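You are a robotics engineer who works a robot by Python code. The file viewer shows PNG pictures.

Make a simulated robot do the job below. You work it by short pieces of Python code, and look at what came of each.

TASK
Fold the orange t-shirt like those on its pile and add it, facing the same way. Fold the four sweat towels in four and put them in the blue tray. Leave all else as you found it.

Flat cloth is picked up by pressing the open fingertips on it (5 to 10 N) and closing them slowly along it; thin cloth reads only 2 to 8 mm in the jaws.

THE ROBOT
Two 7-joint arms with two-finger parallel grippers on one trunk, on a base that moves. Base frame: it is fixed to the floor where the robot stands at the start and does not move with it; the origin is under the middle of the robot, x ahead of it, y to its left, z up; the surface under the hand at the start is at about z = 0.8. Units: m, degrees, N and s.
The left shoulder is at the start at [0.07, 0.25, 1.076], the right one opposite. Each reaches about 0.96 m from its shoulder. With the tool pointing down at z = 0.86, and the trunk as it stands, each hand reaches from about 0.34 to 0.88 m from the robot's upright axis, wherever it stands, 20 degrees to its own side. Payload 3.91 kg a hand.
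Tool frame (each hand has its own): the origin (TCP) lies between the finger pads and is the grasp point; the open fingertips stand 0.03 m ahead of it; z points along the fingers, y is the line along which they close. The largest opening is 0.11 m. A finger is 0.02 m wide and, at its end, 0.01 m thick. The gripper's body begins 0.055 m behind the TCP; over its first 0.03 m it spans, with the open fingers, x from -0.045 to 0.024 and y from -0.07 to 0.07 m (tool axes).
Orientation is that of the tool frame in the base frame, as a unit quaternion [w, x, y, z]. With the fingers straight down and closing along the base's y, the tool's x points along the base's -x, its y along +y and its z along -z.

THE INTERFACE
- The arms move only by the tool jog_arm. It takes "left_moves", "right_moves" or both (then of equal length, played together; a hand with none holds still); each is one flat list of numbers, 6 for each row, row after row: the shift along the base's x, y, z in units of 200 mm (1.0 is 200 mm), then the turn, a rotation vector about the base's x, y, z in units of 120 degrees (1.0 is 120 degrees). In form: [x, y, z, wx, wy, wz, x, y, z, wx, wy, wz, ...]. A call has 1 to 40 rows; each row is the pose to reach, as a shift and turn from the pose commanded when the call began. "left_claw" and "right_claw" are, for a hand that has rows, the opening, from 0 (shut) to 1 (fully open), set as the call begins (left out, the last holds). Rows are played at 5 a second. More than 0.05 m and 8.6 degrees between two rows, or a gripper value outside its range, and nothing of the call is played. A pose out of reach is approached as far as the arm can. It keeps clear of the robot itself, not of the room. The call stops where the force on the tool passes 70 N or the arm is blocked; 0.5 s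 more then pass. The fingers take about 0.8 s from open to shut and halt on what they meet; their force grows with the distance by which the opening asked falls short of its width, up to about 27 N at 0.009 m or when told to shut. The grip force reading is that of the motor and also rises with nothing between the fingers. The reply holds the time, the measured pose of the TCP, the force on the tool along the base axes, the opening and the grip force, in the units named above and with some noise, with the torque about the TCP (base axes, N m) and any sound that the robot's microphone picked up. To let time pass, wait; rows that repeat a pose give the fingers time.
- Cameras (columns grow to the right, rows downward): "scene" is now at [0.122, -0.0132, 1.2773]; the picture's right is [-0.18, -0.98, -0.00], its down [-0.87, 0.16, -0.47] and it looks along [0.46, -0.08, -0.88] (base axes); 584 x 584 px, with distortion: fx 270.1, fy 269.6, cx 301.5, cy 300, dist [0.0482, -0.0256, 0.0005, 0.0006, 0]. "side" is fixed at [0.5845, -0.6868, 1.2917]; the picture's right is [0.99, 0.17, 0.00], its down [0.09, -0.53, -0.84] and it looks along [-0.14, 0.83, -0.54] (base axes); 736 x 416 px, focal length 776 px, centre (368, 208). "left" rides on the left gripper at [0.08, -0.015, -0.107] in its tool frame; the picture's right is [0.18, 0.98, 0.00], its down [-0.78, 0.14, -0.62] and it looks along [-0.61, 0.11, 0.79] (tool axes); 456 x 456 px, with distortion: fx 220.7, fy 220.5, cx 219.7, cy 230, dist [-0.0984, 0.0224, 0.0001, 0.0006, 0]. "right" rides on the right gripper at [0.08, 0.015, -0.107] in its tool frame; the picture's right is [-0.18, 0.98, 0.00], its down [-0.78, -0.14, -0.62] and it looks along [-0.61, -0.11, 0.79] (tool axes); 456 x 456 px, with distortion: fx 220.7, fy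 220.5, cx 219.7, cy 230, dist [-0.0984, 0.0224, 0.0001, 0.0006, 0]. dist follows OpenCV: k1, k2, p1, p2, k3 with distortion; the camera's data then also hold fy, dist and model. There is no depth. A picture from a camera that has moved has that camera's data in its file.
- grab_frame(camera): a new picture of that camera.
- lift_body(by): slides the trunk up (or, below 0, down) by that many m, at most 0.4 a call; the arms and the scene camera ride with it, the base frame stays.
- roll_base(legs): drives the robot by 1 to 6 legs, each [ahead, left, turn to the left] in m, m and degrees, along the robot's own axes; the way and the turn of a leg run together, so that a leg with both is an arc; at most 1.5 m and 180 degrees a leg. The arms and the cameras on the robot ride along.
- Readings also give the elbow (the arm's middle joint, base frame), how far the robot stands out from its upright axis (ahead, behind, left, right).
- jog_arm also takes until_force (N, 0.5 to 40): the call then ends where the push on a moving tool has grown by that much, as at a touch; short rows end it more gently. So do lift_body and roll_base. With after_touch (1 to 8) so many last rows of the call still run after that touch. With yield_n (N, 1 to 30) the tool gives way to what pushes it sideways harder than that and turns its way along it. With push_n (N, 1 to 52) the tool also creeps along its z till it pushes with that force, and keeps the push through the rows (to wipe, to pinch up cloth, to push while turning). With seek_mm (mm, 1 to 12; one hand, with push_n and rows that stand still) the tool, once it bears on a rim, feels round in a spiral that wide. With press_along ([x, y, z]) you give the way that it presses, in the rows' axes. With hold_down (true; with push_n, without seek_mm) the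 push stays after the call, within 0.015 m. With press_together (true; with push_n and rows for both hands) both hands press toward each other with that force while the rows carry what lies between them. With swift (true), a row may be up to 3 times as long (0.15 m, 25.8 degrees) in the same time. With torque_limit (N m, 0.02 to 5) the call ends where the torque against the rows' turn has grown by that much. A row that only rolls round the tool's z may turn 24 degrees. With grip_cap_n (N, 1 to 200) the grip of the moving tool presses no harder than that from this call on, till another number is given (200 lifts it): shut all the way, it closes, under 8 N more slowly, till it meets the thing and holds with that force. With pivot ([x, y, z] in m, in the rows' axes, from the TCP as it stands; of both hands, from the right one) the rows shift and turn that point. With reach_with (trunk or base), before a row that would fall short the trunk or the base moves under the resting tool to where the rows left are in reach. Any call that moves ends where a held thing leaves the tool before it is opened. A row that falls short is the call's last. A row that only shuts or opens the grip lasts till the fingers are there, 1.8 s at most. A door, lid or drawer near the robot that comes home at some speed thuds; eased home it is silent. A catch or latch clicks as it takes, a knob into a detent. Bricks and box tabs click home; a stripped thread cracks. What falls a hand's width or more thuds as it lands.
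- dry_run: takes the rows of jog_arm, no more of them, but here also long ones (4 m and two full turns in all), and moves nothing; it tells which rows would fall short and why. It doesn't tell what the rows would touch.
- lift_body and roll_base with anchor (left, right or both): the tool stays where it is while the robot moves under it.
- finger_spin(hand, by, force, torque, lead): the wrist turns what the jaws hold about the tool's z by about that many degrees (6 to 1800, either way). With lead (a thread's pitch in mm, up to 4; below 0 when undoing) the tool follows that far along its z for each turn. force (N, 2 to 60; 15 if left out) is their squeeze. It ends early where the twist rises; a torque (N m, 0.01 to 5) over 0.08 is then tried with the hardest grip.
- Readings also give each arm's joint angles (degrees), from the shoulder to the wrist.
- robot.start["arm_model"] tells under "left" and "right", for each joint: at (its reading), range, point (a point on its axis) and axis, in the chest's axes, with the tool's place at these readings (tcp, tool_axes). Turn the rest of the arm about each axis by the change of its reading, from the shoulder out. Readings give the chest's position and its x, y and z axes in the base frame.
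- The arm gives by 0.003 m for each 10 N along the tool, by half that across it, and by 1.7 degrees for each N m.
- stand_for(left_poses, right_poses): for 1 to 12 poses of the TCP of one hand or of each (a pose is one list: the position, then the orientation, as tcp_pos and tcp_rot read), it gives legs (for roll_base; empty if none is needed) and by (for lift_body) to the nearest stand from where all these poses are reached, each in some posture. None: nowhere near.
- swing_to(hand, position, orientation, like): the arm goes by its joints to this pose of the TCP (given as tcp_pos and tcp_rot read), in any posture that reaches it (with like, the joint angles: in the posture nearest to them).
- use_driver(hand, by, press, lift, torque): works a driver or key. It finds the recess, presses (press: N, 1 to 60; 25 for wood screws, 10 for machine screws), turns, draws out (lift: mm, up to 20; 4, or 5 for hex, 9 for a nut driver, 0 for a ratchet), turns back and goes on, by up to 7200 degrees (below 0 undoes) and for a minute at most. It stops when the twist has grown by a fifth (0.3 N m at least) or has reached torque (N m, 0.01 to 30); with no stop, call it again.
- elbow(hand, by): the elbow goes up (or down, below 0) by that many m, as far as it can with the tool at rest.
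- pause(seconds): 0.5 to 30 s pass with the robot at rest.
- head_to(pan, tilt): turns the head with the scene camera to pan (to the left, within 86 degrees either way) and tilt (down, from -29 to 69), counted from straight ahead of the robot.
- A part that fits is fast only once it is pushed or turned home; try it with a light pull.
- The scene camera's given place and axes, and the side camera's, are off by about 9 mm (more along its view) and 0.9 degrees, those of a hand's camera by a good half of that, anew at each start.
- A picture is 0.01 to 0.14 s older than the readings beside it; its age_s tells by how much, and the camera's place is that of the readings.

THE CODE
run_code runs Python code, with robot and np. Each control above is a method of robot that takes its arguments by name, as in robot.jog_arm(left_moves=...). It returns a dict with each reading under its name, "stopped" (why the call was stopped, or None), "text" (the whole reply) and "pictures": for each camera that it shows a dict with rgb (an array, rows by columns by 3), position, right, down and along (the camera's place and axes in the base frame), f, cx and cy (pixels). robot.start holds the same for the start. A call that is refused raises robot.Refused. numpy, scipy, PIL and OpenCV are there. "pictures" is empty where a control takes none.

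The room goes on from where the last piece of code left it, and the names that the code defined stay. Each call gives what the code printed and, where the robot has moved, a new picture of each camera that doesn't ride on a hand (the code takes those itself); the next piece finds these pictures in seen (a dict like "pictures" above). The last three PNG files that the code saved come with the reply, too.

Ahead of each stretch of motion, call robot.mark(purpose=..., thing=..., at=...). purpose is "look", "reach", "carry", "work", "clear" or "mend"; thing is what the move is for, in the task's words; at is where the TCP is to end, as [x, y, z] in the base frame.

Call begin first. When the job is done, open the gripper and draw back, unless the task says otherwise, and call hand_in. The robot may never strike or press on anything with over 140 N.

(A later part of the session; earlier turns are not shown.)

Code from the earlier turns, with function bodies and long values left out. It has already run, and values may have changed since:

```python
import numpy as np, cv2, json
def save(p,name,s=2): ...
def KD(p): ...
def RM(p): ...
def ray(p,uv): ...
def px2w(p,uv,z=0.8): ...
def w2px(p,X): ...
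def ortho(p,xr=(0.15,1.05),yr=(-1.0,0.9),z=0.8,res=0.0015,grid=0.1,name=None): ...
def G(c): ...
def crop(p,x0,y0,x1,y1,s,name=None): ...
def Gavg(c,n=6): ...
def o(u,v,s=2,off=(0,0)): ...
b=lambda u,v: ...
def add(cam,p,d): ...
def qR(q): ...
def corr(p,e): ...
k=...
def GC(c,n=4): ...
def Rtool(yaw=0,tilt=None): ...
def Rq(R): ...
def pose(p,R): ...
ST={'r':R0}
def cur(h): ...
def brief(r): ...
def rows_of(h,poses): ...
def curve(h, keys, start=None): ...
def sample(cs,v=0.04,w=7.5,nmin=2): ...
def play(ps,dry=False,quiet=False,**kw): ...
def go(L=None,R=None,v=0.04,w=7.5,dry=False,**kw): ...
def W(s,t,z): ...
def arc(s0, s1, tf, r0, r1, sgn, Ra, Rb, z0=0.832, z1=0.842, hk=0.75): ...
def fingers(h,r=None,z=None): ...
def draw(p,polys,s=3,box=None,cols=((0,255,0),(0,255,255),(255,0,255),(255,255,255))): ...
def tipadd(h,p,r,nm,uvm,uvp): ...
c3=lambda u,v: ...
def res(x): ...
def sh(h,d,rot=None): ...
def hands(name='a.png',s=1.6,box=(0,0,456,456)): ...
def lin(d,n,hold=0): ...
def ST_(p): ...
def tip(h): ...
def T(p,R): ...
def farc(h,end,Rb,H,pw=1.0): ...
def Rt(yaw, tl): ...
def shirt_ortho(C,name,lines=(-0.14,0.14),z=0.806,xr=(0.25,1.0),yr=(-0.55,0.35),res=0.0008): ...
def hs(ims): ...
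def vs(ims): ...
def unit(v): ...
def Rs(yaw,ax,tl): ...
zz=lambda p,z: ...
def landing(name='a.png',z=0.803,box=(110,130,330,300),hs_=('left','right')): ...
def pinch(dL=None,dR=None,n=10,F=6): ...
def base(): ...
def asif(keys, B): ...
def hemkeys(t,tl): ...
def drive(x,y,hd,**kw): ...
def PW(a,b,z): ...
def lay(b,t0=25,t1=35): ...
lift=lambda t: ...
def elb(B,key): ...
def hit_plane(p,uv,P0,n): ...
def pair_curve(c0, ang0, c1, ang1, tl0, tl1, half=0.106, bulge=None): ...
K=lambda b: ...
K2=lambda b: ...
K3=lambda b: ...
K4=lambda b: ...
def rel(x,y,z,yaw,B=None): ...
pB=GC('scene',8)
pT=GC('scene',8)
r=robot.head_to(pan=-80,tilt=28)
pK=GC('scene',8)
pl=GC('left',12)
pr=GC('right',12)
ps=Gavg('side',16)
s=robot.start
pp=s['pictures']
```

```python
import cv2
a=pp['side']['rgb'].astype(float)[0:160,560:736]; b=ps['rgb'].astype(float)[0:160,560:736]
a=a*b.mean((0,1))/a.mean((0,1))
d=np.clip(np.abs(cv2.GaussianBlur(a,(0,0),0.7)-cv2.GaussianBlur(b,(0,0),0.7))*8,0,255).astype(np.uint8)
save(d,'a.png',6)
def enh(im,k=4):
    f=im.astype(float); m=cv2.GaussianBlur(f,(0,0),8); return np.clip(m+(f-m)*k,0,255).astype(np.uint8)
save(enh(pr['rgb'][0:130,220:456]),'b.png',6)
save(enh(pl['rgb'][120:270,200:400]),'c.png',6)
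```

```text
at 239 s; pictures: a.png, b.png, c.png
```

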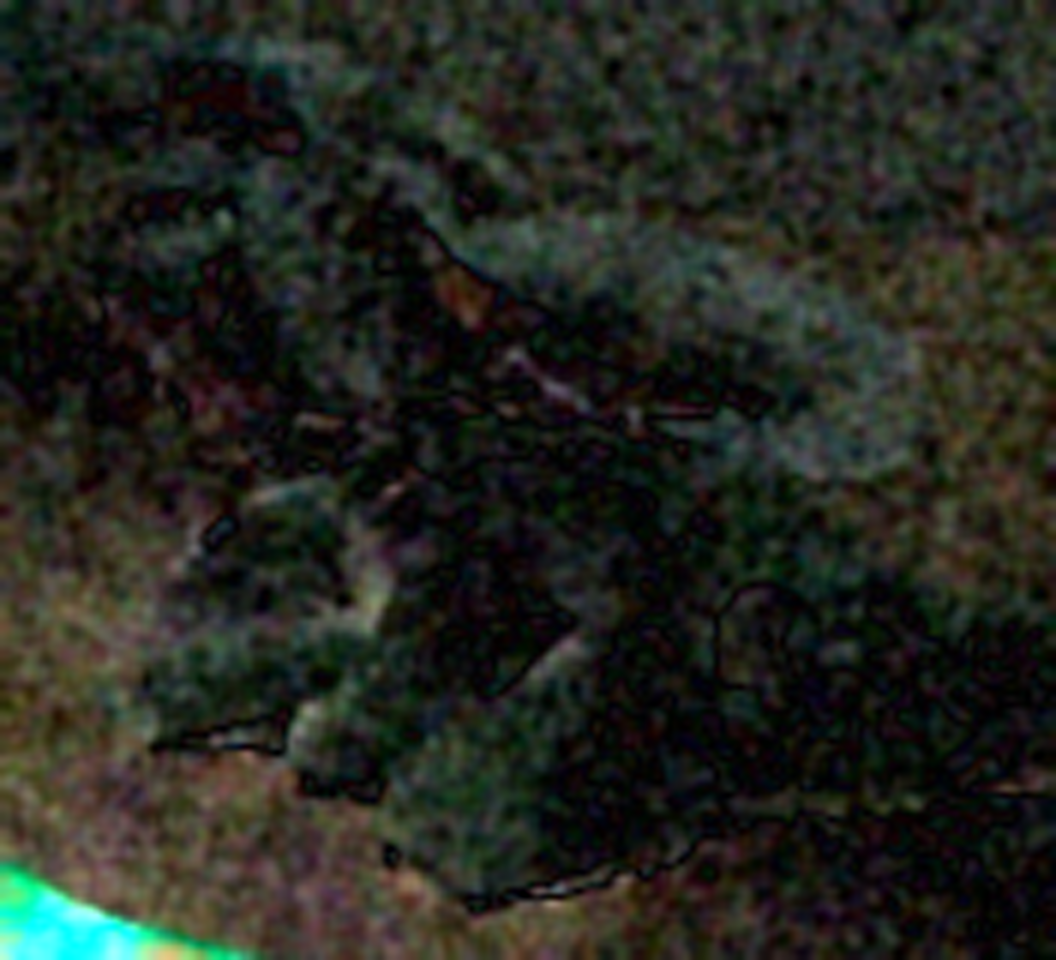

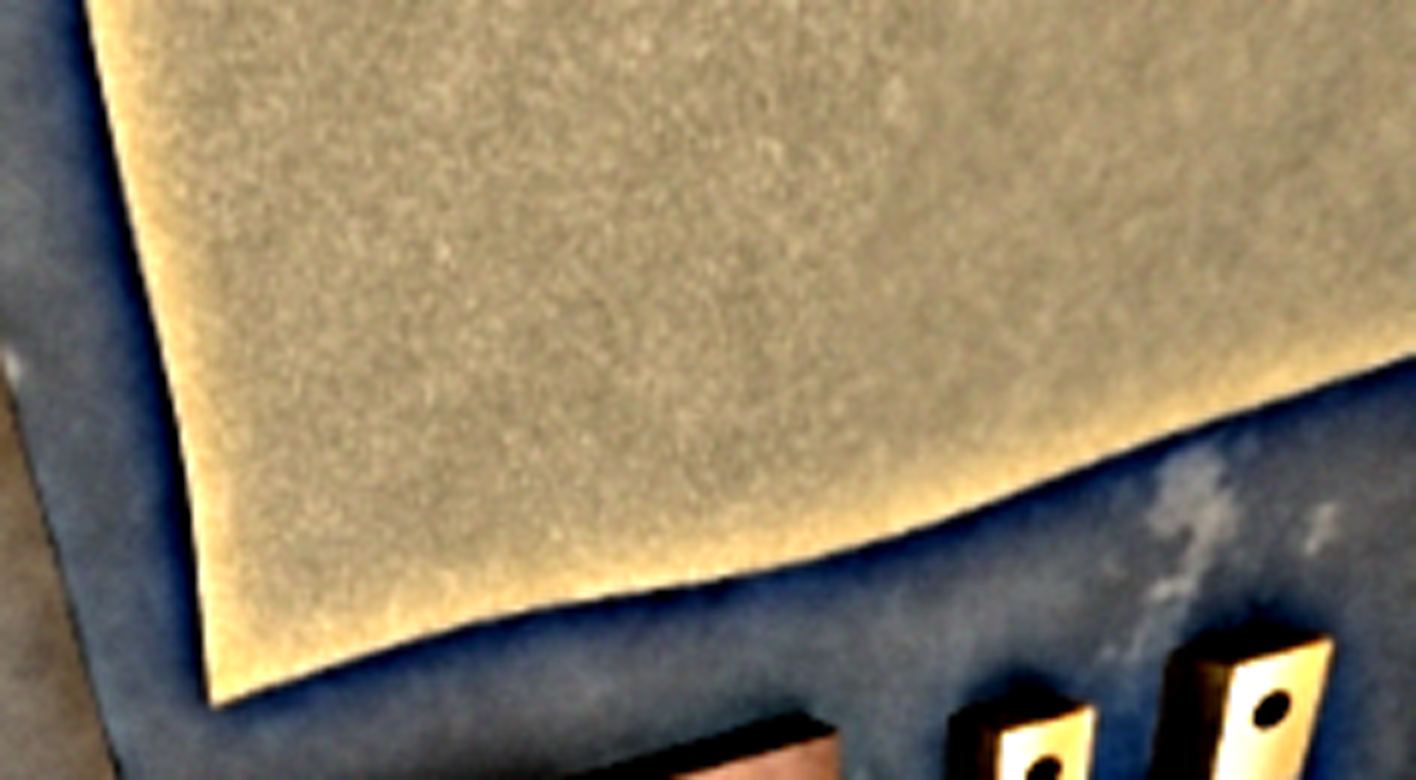

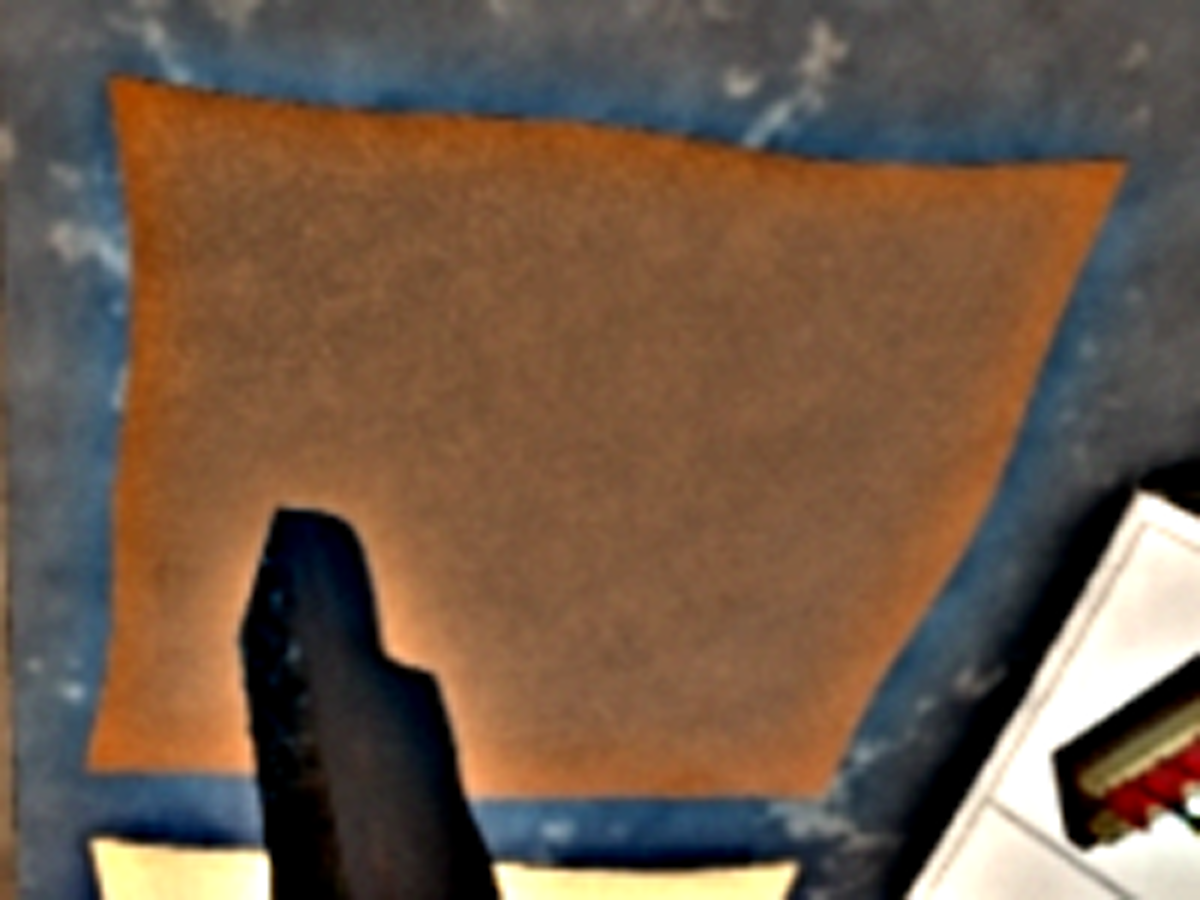

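```python
def ray(p,uv):
    a=np.array(p['position'],float); b=px2w(p,uv,0.0); d=np.array(b,float)-a; return a,d/np.linalg.norm(d)
def tri(obs):
    A=np.zeros((3,3)); b=np.zeros(3)
    for p,uv in obs:
        a,d=ray(p,uv); M=np.eye(3)-np.outer(d,d); A+=M; b+=M@a
    X=np.linalg.solve(A,b)
    res=[np.linalg.norm(np.cross(X-ray(p,uv)[0],ray(p,uv)[1])) for p,uv in obs]
    return X.round(4),np.round(res,4)
# brown corners: pT (scene), pl (left)
print(tri([(pT,(360+62/4.5,320+357/4.5)),(pl,(200+108/6,120+75/6))]))
print(tri([(pT,(360+358/4.5,320+58/4.5)),(pl,(200+1128/6,120+158/6))]))
print(tri([(pT,(360+578/4.5,320+818/4.5)),(pl,(200+88/6,120+770/6))]))
print(tri([(pT,(360+832/4.5,320+353/4.5)),(pl,(200+825/6,120+795/6))]))
for nm,p,uv in [('bench corner',pK,(95+1365/10,320+1)),('bench corner',pB,(340+958/5,220+378/5)),('back bench R',pK,(1165/2.4,760/2.4)),('back bench',pK,(780/2.4,757/2.4)),('back benchL',pB,(340+382/5,220+90/5))]:
    print(nm,np.round(px2w(p,uv,0.8),3))
ortho(pK,xr=(-1.6,-0.5),yr=(-0.9,0.0),z=0.805,res=0.001,grid=0.1,name='a.png')
ortho(pB,xr=(-1.6,-0.5),yr=(-0.9,0.0),z=0.805,res=0.001,grid=0.1,name='b.png')
```

```text
Traceback (most recent call last):
  File "code80", line 3, in ray
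    a=np.array(p['position'],float); b=px2w(p,uv,0.0); d=np.array(b,float)-a; return a,d/np.linalg.norm(d)
                                       ~~~~^^^^^^^^^^
  File "code3", line 12, in px2w
    d=ray(p,uv); o=np.array(p['position']); return o+d*((z-o[2])/d[:,2])[:,None]
  File "code80", line 3, in ray
    a=np.array(p['position'],float); b=px2w(p,uv,0.0); d=np.array(b,float)-a; return a,d/np.linalg.norm(d)
                                       ~~~~^^^^^^^^^^
  File "code3", line 12, in px2w
    d=ray(p,uv); o=np.array(p['position']); return o+d*((z-o[2])/d[:,2])[:,None]
RecursionError: maximum recursion depth exceeded
at 239 s; pictures: none, as the robot has not moved
```

```python
print({k:(v if k!='rgb' else None) for k,v in pK.items()})
def ray(p,uv):
    uv=np.atleast_2d(np.array(uv,float))
    K=np.array([[p['f'],0,p['cx']],[0,p.get('fy',p['f']),p['cy']],[0,0,1]],float)
    D=np.array(p.get('dist',[0,0,0,0,0]) if p.get('dist') is not None else [0]*5,float)
    n=cv2.undistortPointsIter(uv.reshape(-1,1,2),K,D,None,None,(cv2.TERM_CRITERIA_COUNT|cv2.TERM_CRITERIA_EPS,50,1e-9)).reshape(-1,2)
    d=n[:,:1]*np.array(p['right'])+n[:,1:]*np.array(p['down'])+np.array(p['along'])
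    return d/np.linalg.norm(d,axis=1)[:,None]
X=px2w(pK,[(100,400),(500,560)],0.8); print(X, w2px(pK,X))
def tri(obs):
    A=np.zeros((3,3)); b=np.zeros(3); rr=[]
    for p,uv in obs:
        a=np.array(p['position'],float); d=ray(p,uv)[0]; rr.append((a,d)); M=np.eye(3)-np.outer(d,d); A+=M; b+=M@a
    X=np.linalg.solve(A,b)
    return X.round(4),np.round([np.linalg.norm(np.cross(X-a,d)) for a,d in rr],4)
print(tri([(pT,(360+62/4.5,320+357/4.5)),(pl,(200+108/6,120+75/6))]))
print(tri([(pT,(360+358/4.5,320+58/4.5)),(pl,(200+1128/6,120+158/6))]))
print(tri([(pT,(360+578/4.5,320+818/4.5)),(pl,(200+88/6,120+770/6))]))
print(tri([(pT,(360+832/4.5,320+353/4.5)),(pl,(200+825/6,120+795/6))]))
for nm,p,uv in [('bench corner',pK,(95+1365/10,320+1)),('bench corner',pB,(340+958/5,220+378/5)),('back bench R',pK,(1165/2.4,760/2.4)),('back bench',pK,(780/2.4,757/2.4)),('back benchL',pB,(340+382/5,220+90/5))]:
    print(nm,np.round(px2w(p,uv,0.8),3))
ortho(pK,xr=(-1.6,-0.5),yr=(-0.9,0.0),z=0.805,res=0.001,grid=0.1,name='a.png')
ortho(pB,xr=(-1.6,-0.5),yr=(-0.9,0.0),z=0.805,res=0.001,grid=0.1,name='b.png')
```

```text
{'position': array([-0.23883536,  0.00387805,  1.46529898]), 'right': array([ 0.05758289,  0.99823306, -0.01301759]), 'down': array([ 0.47286859, -0.03871495, -0.88026606]), 'along': array([-0.8793089 ,  0.04453737, -0.47427939]), 'f': 270.1, 'cx': 301.5, 'cy': 300.0, 'fy': 269.6, 'dist': array([ 0.0482, -0.0256,  0.0005,  0.0006,  0.    ]), 'model': 'radial', 'age_s': 0.104, 'rgb': None}
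[[-0.87460504 -0.58962682  0.8       ]
 [-0.43621546  0.3714094   0.8       ]] [[100.03364406 399.97045441]
 [499.98695092 559.97349889]]
(array([ 0.0752, -0.4219,  0.7909]), array([0.0022, 0.0022]))
(array([ 0.039 , -0.7411,  0.7764]), array([0.0009, 0.0009]))
(array([-0.1911, -0.3961,  0.7875]), array([0.0005, 0.0005]))
(array([-0.2287, -0.708 ,  0.7816]), array([0.0014, 0.0014]))
bench corner [[-1.297 -0.263  0.8  ]]
bench corner [[-1.306 -0.265  0.8  ]]
back bench R [[-1.246  0.885  0.8  ]]
back bench [[-1.311  0.167  0.8  ]]
back benchL [[-1.389 -0.829  0.8  ]]
at 239 s; pictures: a.png, b.png
```

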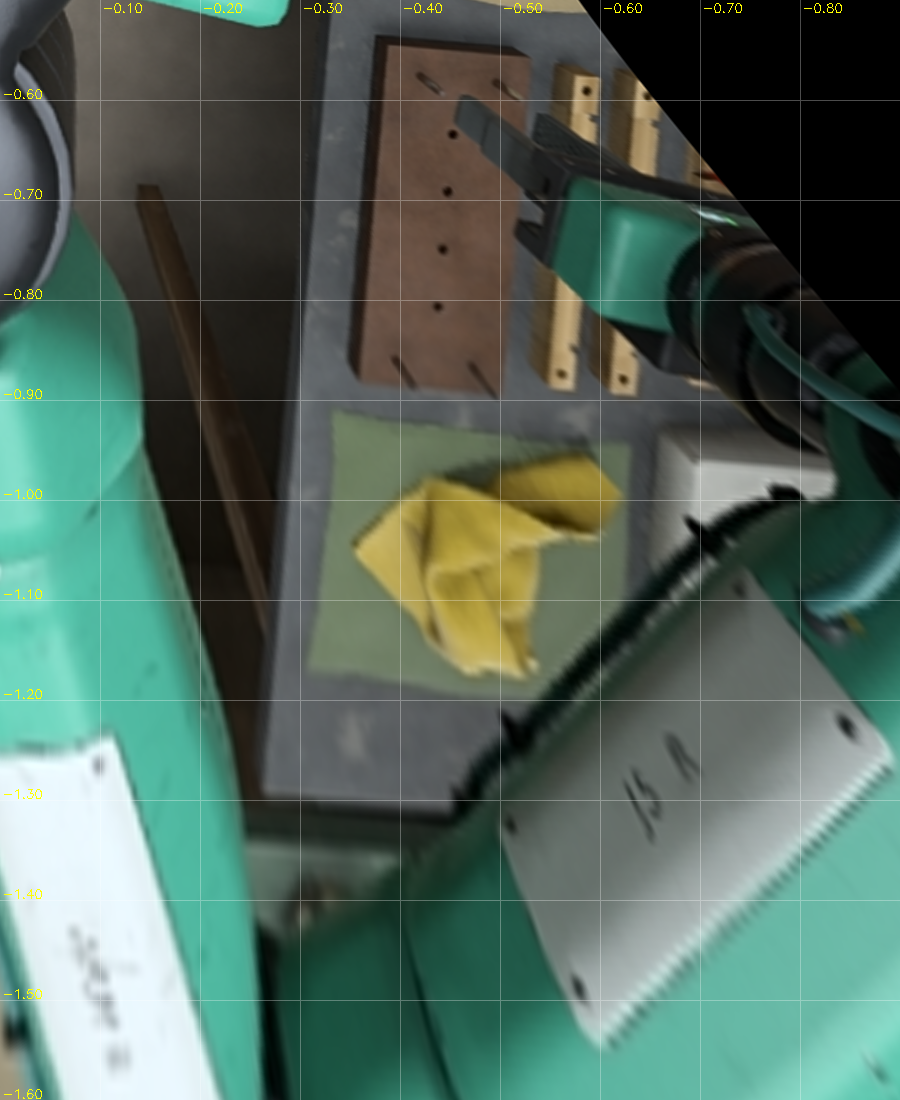

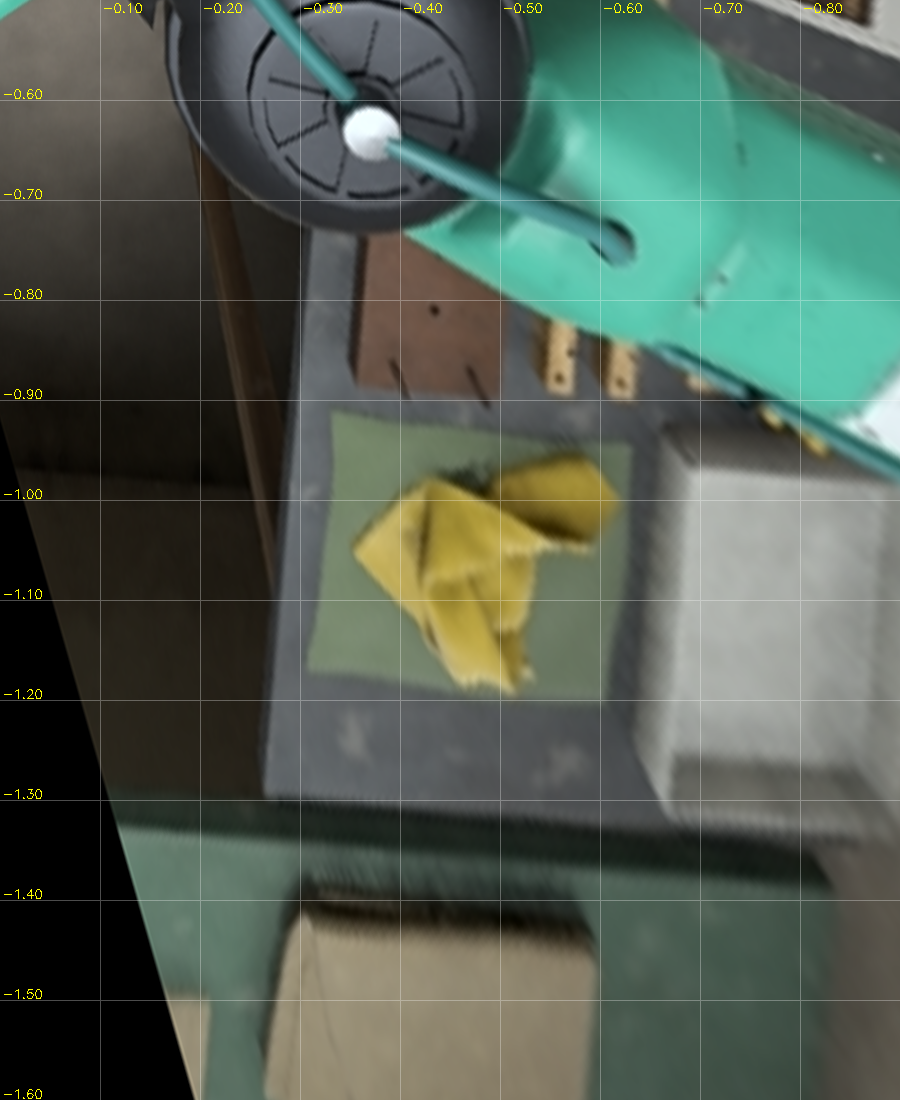

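```python
robot.mark(purpose="reach", thing="yellow sweat towel", at=[-1.07,-0.38,0.82])
r=robot.head_to(pan=-12,tilt=52); ST['r']=r
r=drive(-0.84,0.09,-100)
p1=GC('scene',8); pr1=GC('right',8); pl1=GC('left',8)
crop(p1,190,190,400,400,6,'a.png')
save(hs([pl1['rgb'],pr1['rgb']]),'b.png',1.9)
```

```text
t 244.2 stopped: None | base [-0.8193, 0.0885, -100.8] chest [-0.8226, 0.0855, 1.2084]
  left [-0.5942, -0.3629, 1.0799] z [ 0.  0. -1.] y [-0.18 -0.98 -0.  ] F [-0.2, -0.1, -0.5] w 0.0382 gf 0.0 q [93.3, 72.1, -81.9, 134.0, 98.7, -97.5, -27.2] el [-0.247, -0.2391, 1.2191]
  right [-1.1583, -0.2779, 1.0795] z [ 0. -0. -1.] y [-0.18 -0.98 -0.  ] F [-0.9, -0.4, -0.6] w 0.0382 gf 0.1 q [97.1, 63.0, -86.6, 131.2, -81.2, 95.2, -21.6] el [-1.457, -0.0638, 1.234]
at 244 s; pictures: scene, side, a.png, b.png
```

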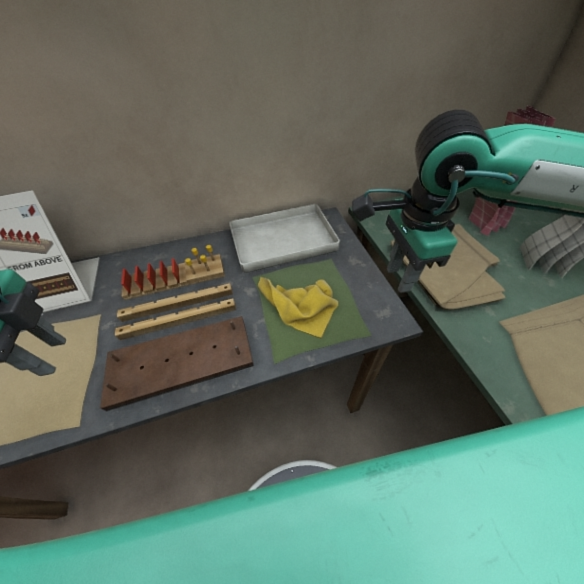

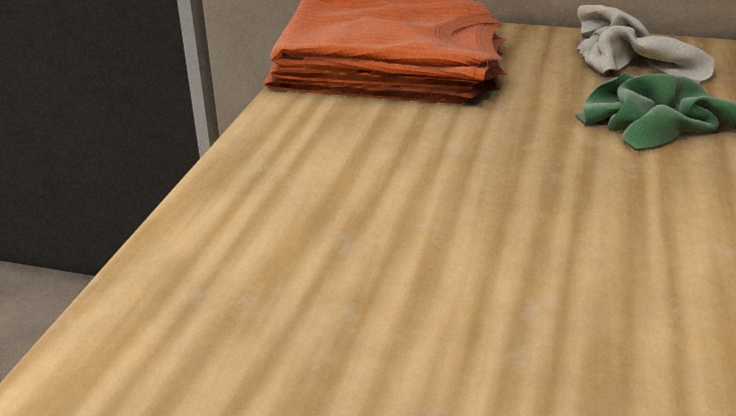

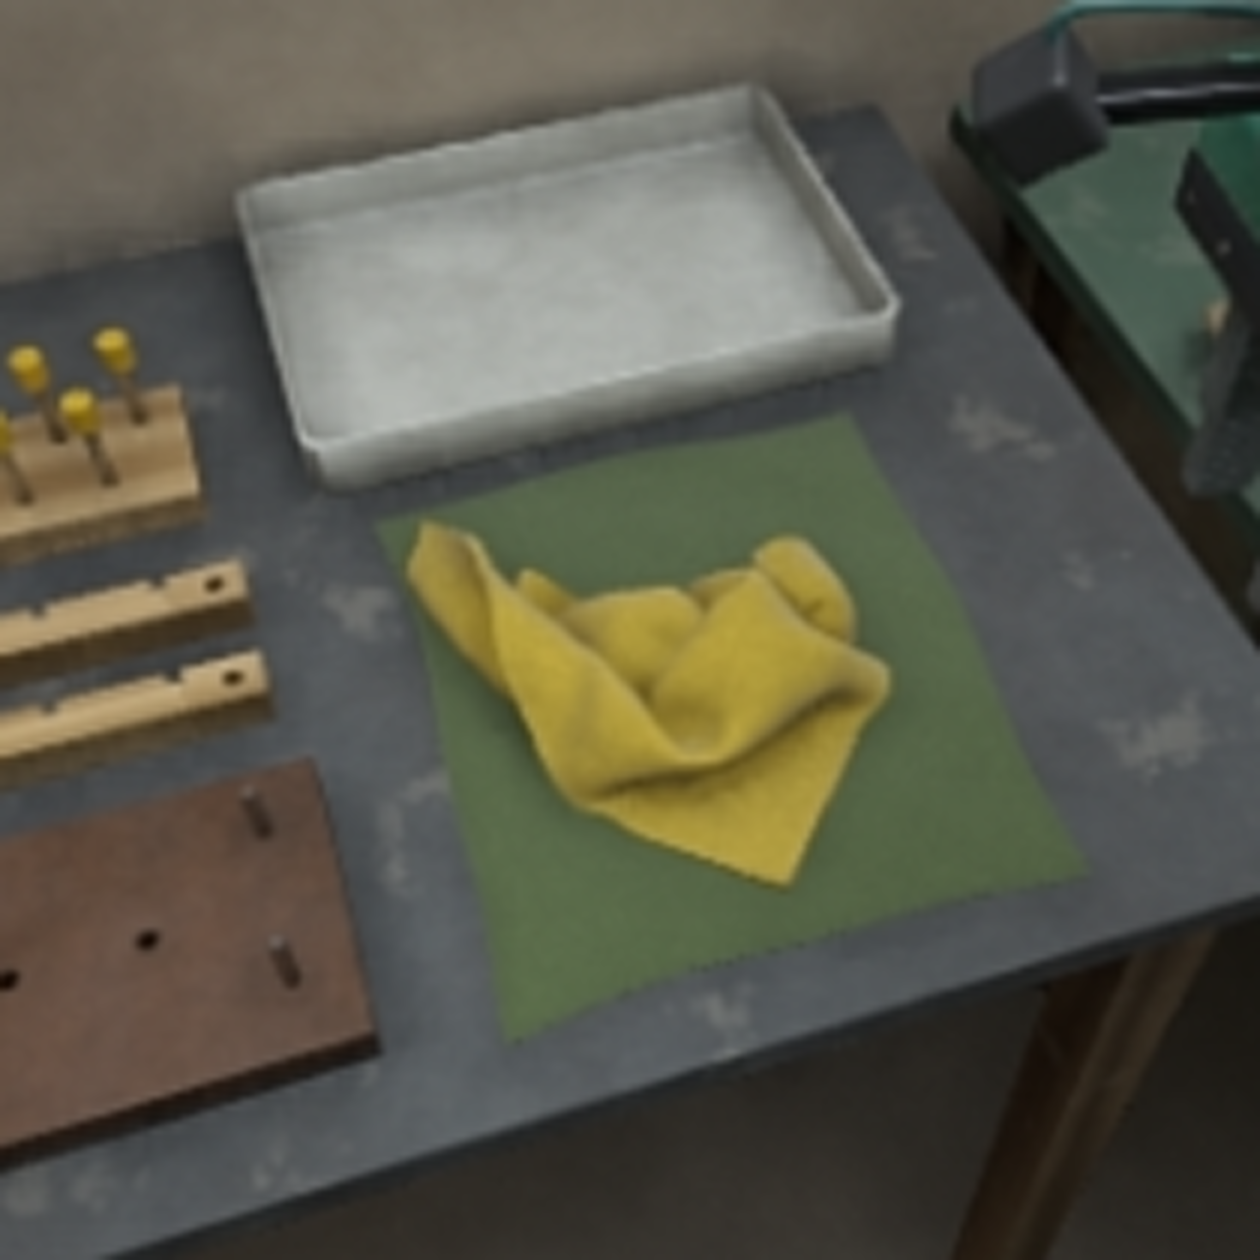

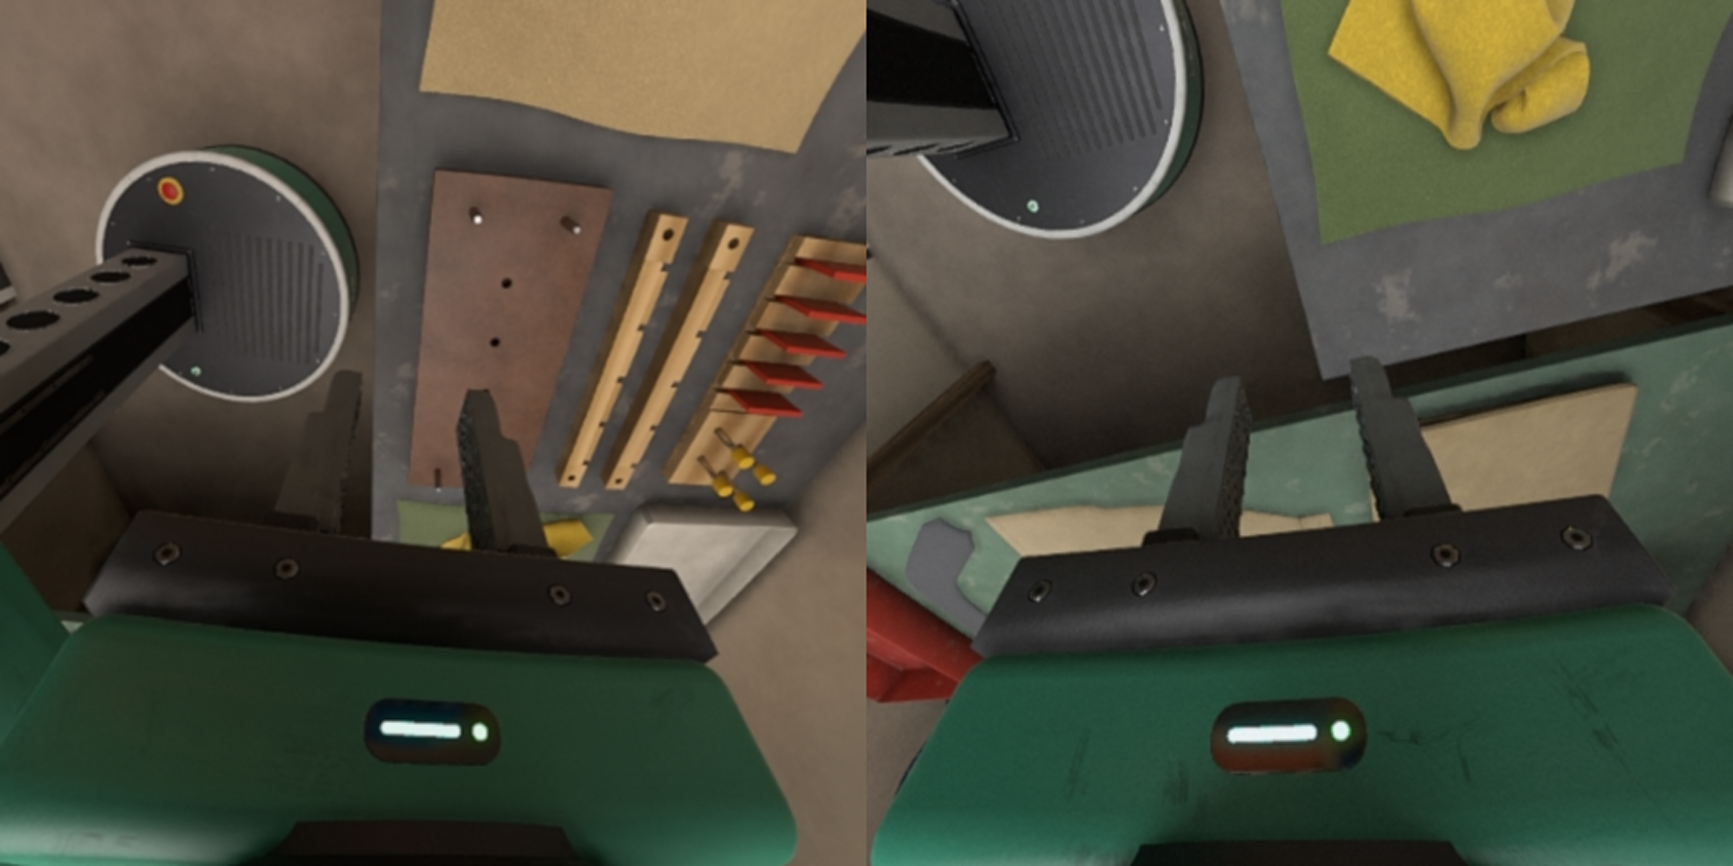

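```python
crop(pr1,220,0,456,210,6,'a.png')
def c1(x,y): return (190+x/6-0.42,190+y/6-0.42)
def cr(x,y): return ((x-866.5)/1.9-0.24,y/1.9-0.24)
print('yellow corner',tri([(p1,c1(790,886)),(pr1,cr(1328,53))]))
print('green FR',tri([(p1,c1(1090,877)),(pr1,cr(1322,246))]))
print('green BR',tri([(p1,c1(850,412)),(pr1,cr(1682,163))]))
print('bench corner',tri([(p1,(423,332)),(pr1,cr(1323,380))]))
print('yellow w/ pK',tri([(p1,c1(790,886)),(pr1,cr(1328,53)),(pK,(95+100.5,320+37))]))
ortho(p1,xr=(-1.3,-0.85),yr=(-0.7,-0.25),z=0.785,res=0.0005,grid=0.05,name='b.png')
```

```text
yellow corner (array([-1.0476, -0.3451,  0.8145]), array([0.0007, 0.0007]))
green FR (array([-1.1704, -0.3014,  0.8078]), array([0.0009, 0.0009]))
green BR (array([-1.1951, -0.581 ,  0.8277]), array([0.002, 0.002]))
bench corner (array([-1.3012, -0.2613,  0.8017]), array([0.0002, 0.0002]))
yellow w/ pK (array([-1.0476, -0.3481,  0.8079]), array([0.0015, 0.0029, 0.0027]))
at 244 s; pictures: a.png, b.png
```

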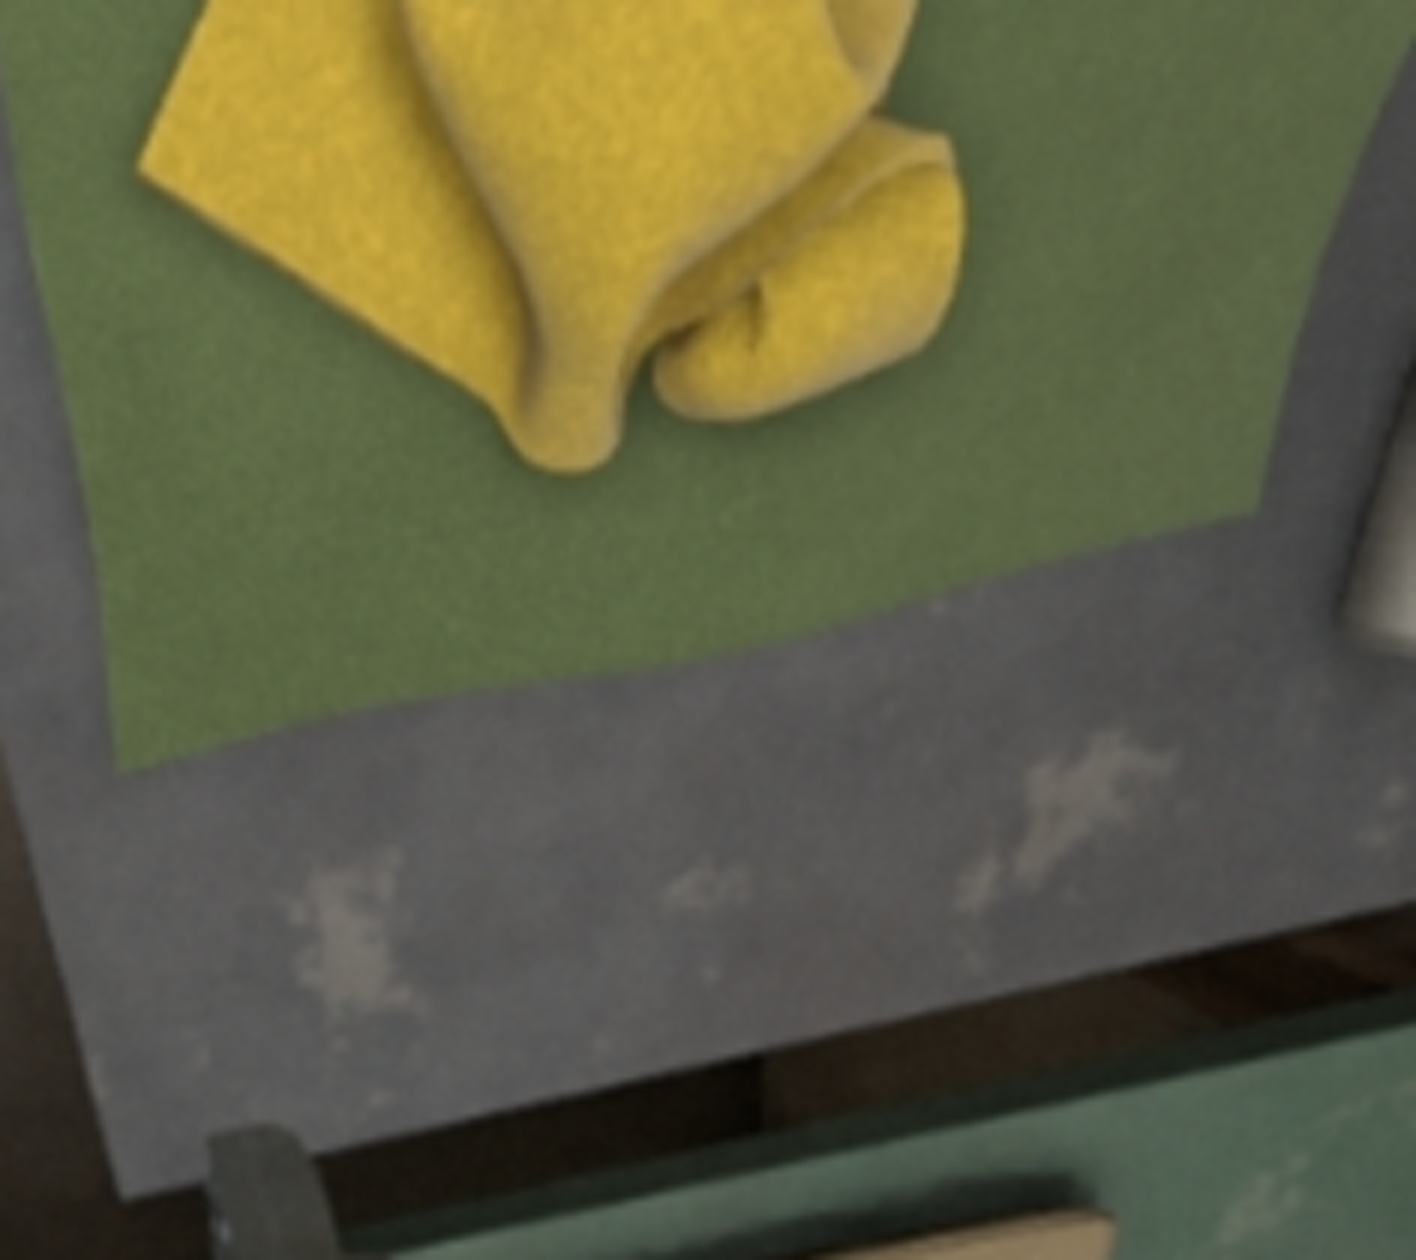

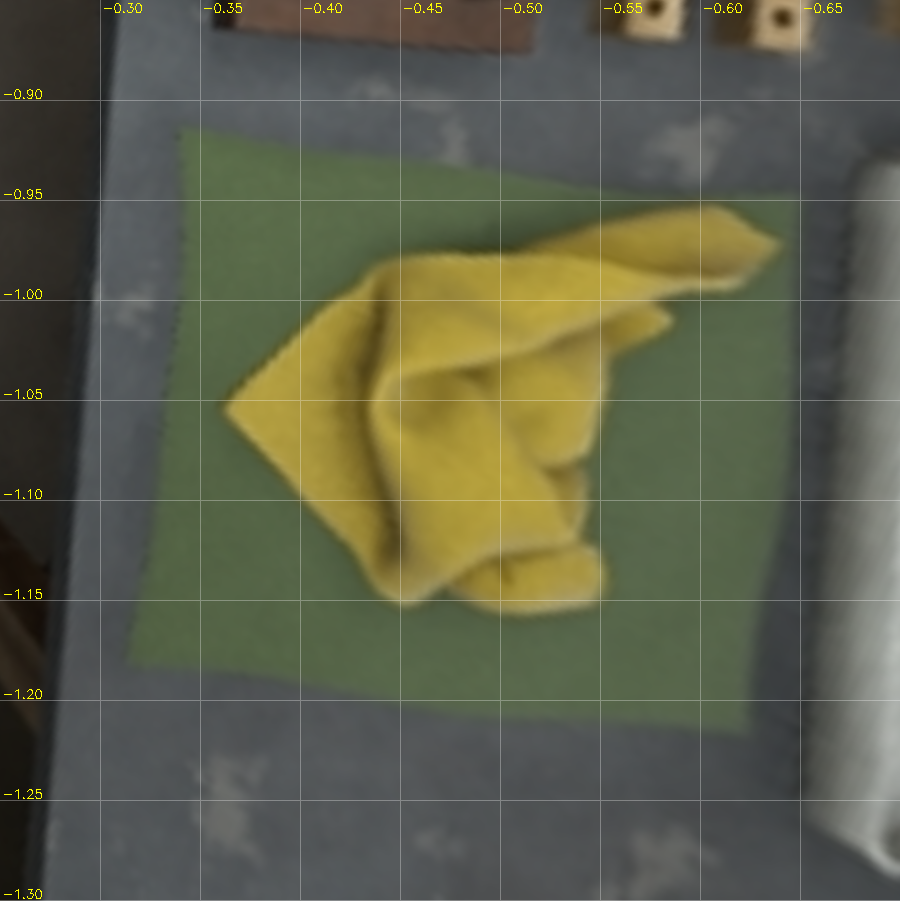

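```python
print(Rt(-180,0).round(2), Rt(-180,30).round(2), sep='\n')
robot.mark(purpose="reach", thing="yellow sweat towel", at=[-1.05,-0.363,0.835])
k=[T(np.array([-1.052,-0.361,0.855]),Rt(-182,0))]
go(None,k,dry=True)
r=go(None,k,right_claw=0.03/0.11)
pr2=GC('right',6)
print('corner',px2w(pr2,[(228,150)],0.803))
save(pr2['rgb'],'a.png',2.5)
```

```text
Traceback (most recent call last):
  File "code84", line 2, in <module>
    print(Rt(-180,0).round(2), Rt(-180,30).round(2), sep='\n')
          ^^^^^^^^^^^^^^^^
AttributeError: 'scipy.spatial.transform._rotation.Rotation' object has no attribute 'round'
at 244 s; pictures: none, as the robot has not moved
```

```python
print(Rt(-180,0).as_matrix().round(2), Rt(-180,30).as_matrix().round(2), Rs(-180,[1,0,0],30).as_matrix().round(2) ,sep='\n')
robot.mark(purpose="reach", thing="yellow sweat towel", at=[-1.05,-0.363,0.835])
k=[T(np.array([-1.052,-0.361,0.855]),Rt(-182,0))]
r=go(None,k,right_claw=0.03/0.11)
pr2=GC('right',6)
save(pr2['rgb'],'a.png',2.5)
```

```text
[[ 1.  0.  0.]
 [ 0. -1.  0.]
 [ 0.  0. -1.]]
[[ 0.87  0.    0.5 ]
 [ 0.   -1.    0.  ]
 [ 0.5   0.   -0.87]]
[[ 1.    0.    0.  ]
 [ 0.   -0.87  0.5 ]
 [ 0.   -0.5  -0.87]]
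t 246.3 stopped: None | base [-0.8189, 0.0885, -100.8] chest [-0.8202, 0.0848, 1.2087]
  left [-0.5918, -0.3633, 1.0792] z [ 0.  0. -1.] y [-0.18 -0.98 -0.  ] F [0.2, -0.1, -0.6] w 0.0382 gf 0.1 q [93.3, 72.1, -81.9, 134.1, 98.7, -97.5, -27.2] el [-0.246, -0.2379, 1.2189]
  right [-1.0494, -0.3612, 0.8854] z [-0.01 -0.   -1.  ] y [-0.04 -1.    0.  ] F [-0.5, -0.9, -0.1] w 0.0302 gf 0.0 q [78.9, 39.8, -98.1, 115.5, -104.8, 80.4, -21.1] el [-1.3741, -0.197, 1.1441]
   ["right joints allow a turn about the tool's z of: [200.0, -150.0]"]
at 246 s; pictures: scene, side, a.png
```

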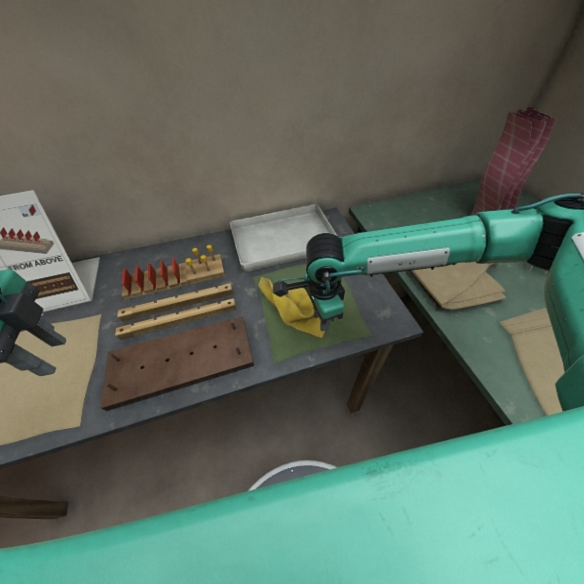

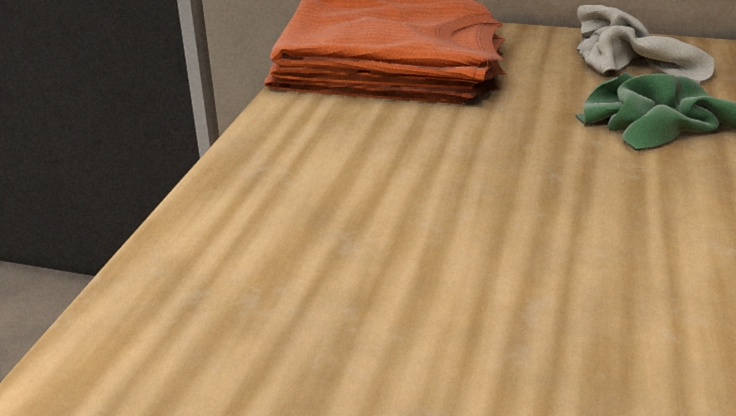

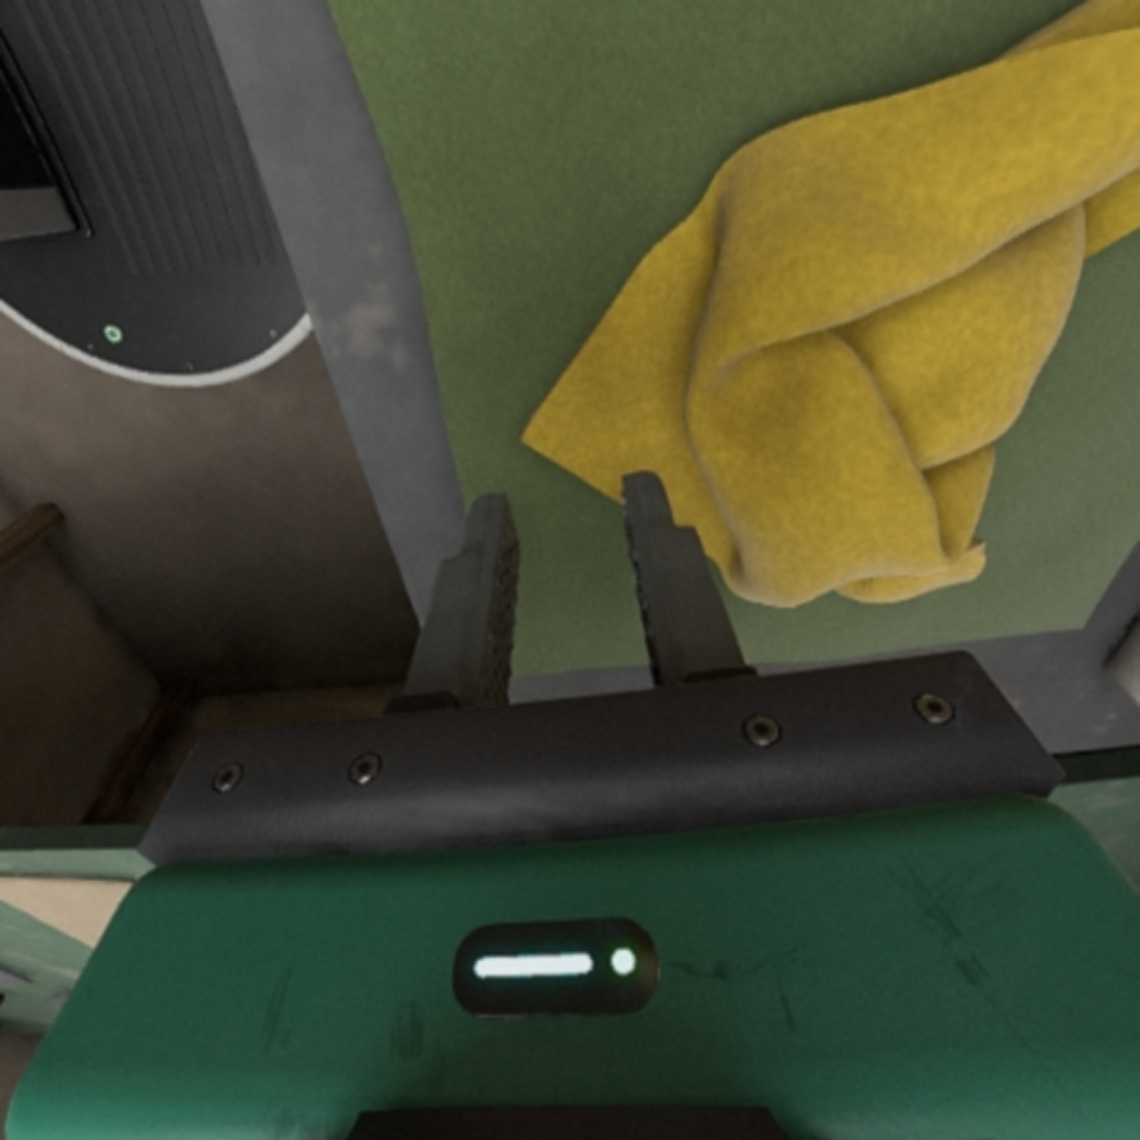

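```python
print(tri([(pr2,(521/2.5-.3,440/2.5-.3)),(pr1,cr(1328,53))]))
print('green BR',tri([(pr2,(1085/2.5-.3,628/2.5-.3)),(pr1,cr(1682,163))]))
for z in (0.79,0.80,0.81): print(z,px2w(pr2,[(521/2.5-.3,440/2.5-.3)],z).round(4))
print(tip('right'))
landing('a.png',0.803,hs_=('right',))
```

```text
(array([-1.0475, -0.3463,  0.8031]), array([0.0006, 0.0006]))
green BR (array([-1.205 , -0.6036,  0.7983]), array([0.0018, 0.0018]))
0.79 [[-1.0534 -0.3448  0.79  ]]
0.8 [[-1.0491 -0.3464  0.8   ]]
0.81 [[-1.0448 -0.3479  0.81  ]]
[-1.04958107 -0.36125656  0.8554006 ]
at 246 s; pictures: a.png
```

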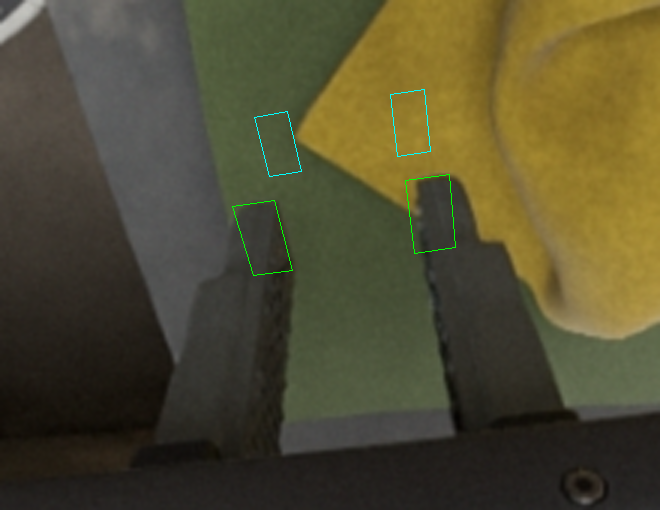

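```python
r=go(None,[T(np.array([-1.048,-0.366,0.815]),Rt(-182,0))],quiet=True)
r=robot.jog_arm(right_moves=lin([0,0,-0.025],5),until_force=1.5); ST['r']=r; brief(r)
print(tip('right'))
landing('a.png',0.803,hs_=('right',))
```

```text
t 249.5 stopped: stopped in row 4 (right hand): the force on the tool changed by as much as was asked; the commanded pose now lies on the row's line, as far along as the tool got | base [-0.8189, 0.0885, -100.8] chest [-0.8202, 0.0849, 1.2087]
  left [-0.5918, -0.3633, 1.0791] z [ 0.  0. -1.] y [-0.18 -0.98 -0.  ] F [0.2, -0.3, -0.6] w 0.0382 gf 0.1 q [93.3, 72.1, -81.9, 134.1, 98.7, -97.5, -27.2] el [-0.246, -0.2379, 1.2189]
  right [-1.0491, -0.3661, 0.8333] z [ 0. -0. -1.] y [-0.03 -1.    0.  ] F [-1.6, -0.4, 1.4] w 0.0302 gf 0.1 q [74.2, 38.5, -100.1, 111.4, -109.5, 76.2, -22.8] el [-1.3671, -0.1979, 1.116]
   ["right joints allow a turn about the tool's z of: [220.0, -150.0]", "stopped in row 4 (right hand): the force on the tool changed by as much as was asked; the commanded pose now lies on the row's line, as far along as the tool got"]
[-1.04904181 -0.36622087  0.8033003 ]
at 249 s; pictures: scene, side, a.png
```

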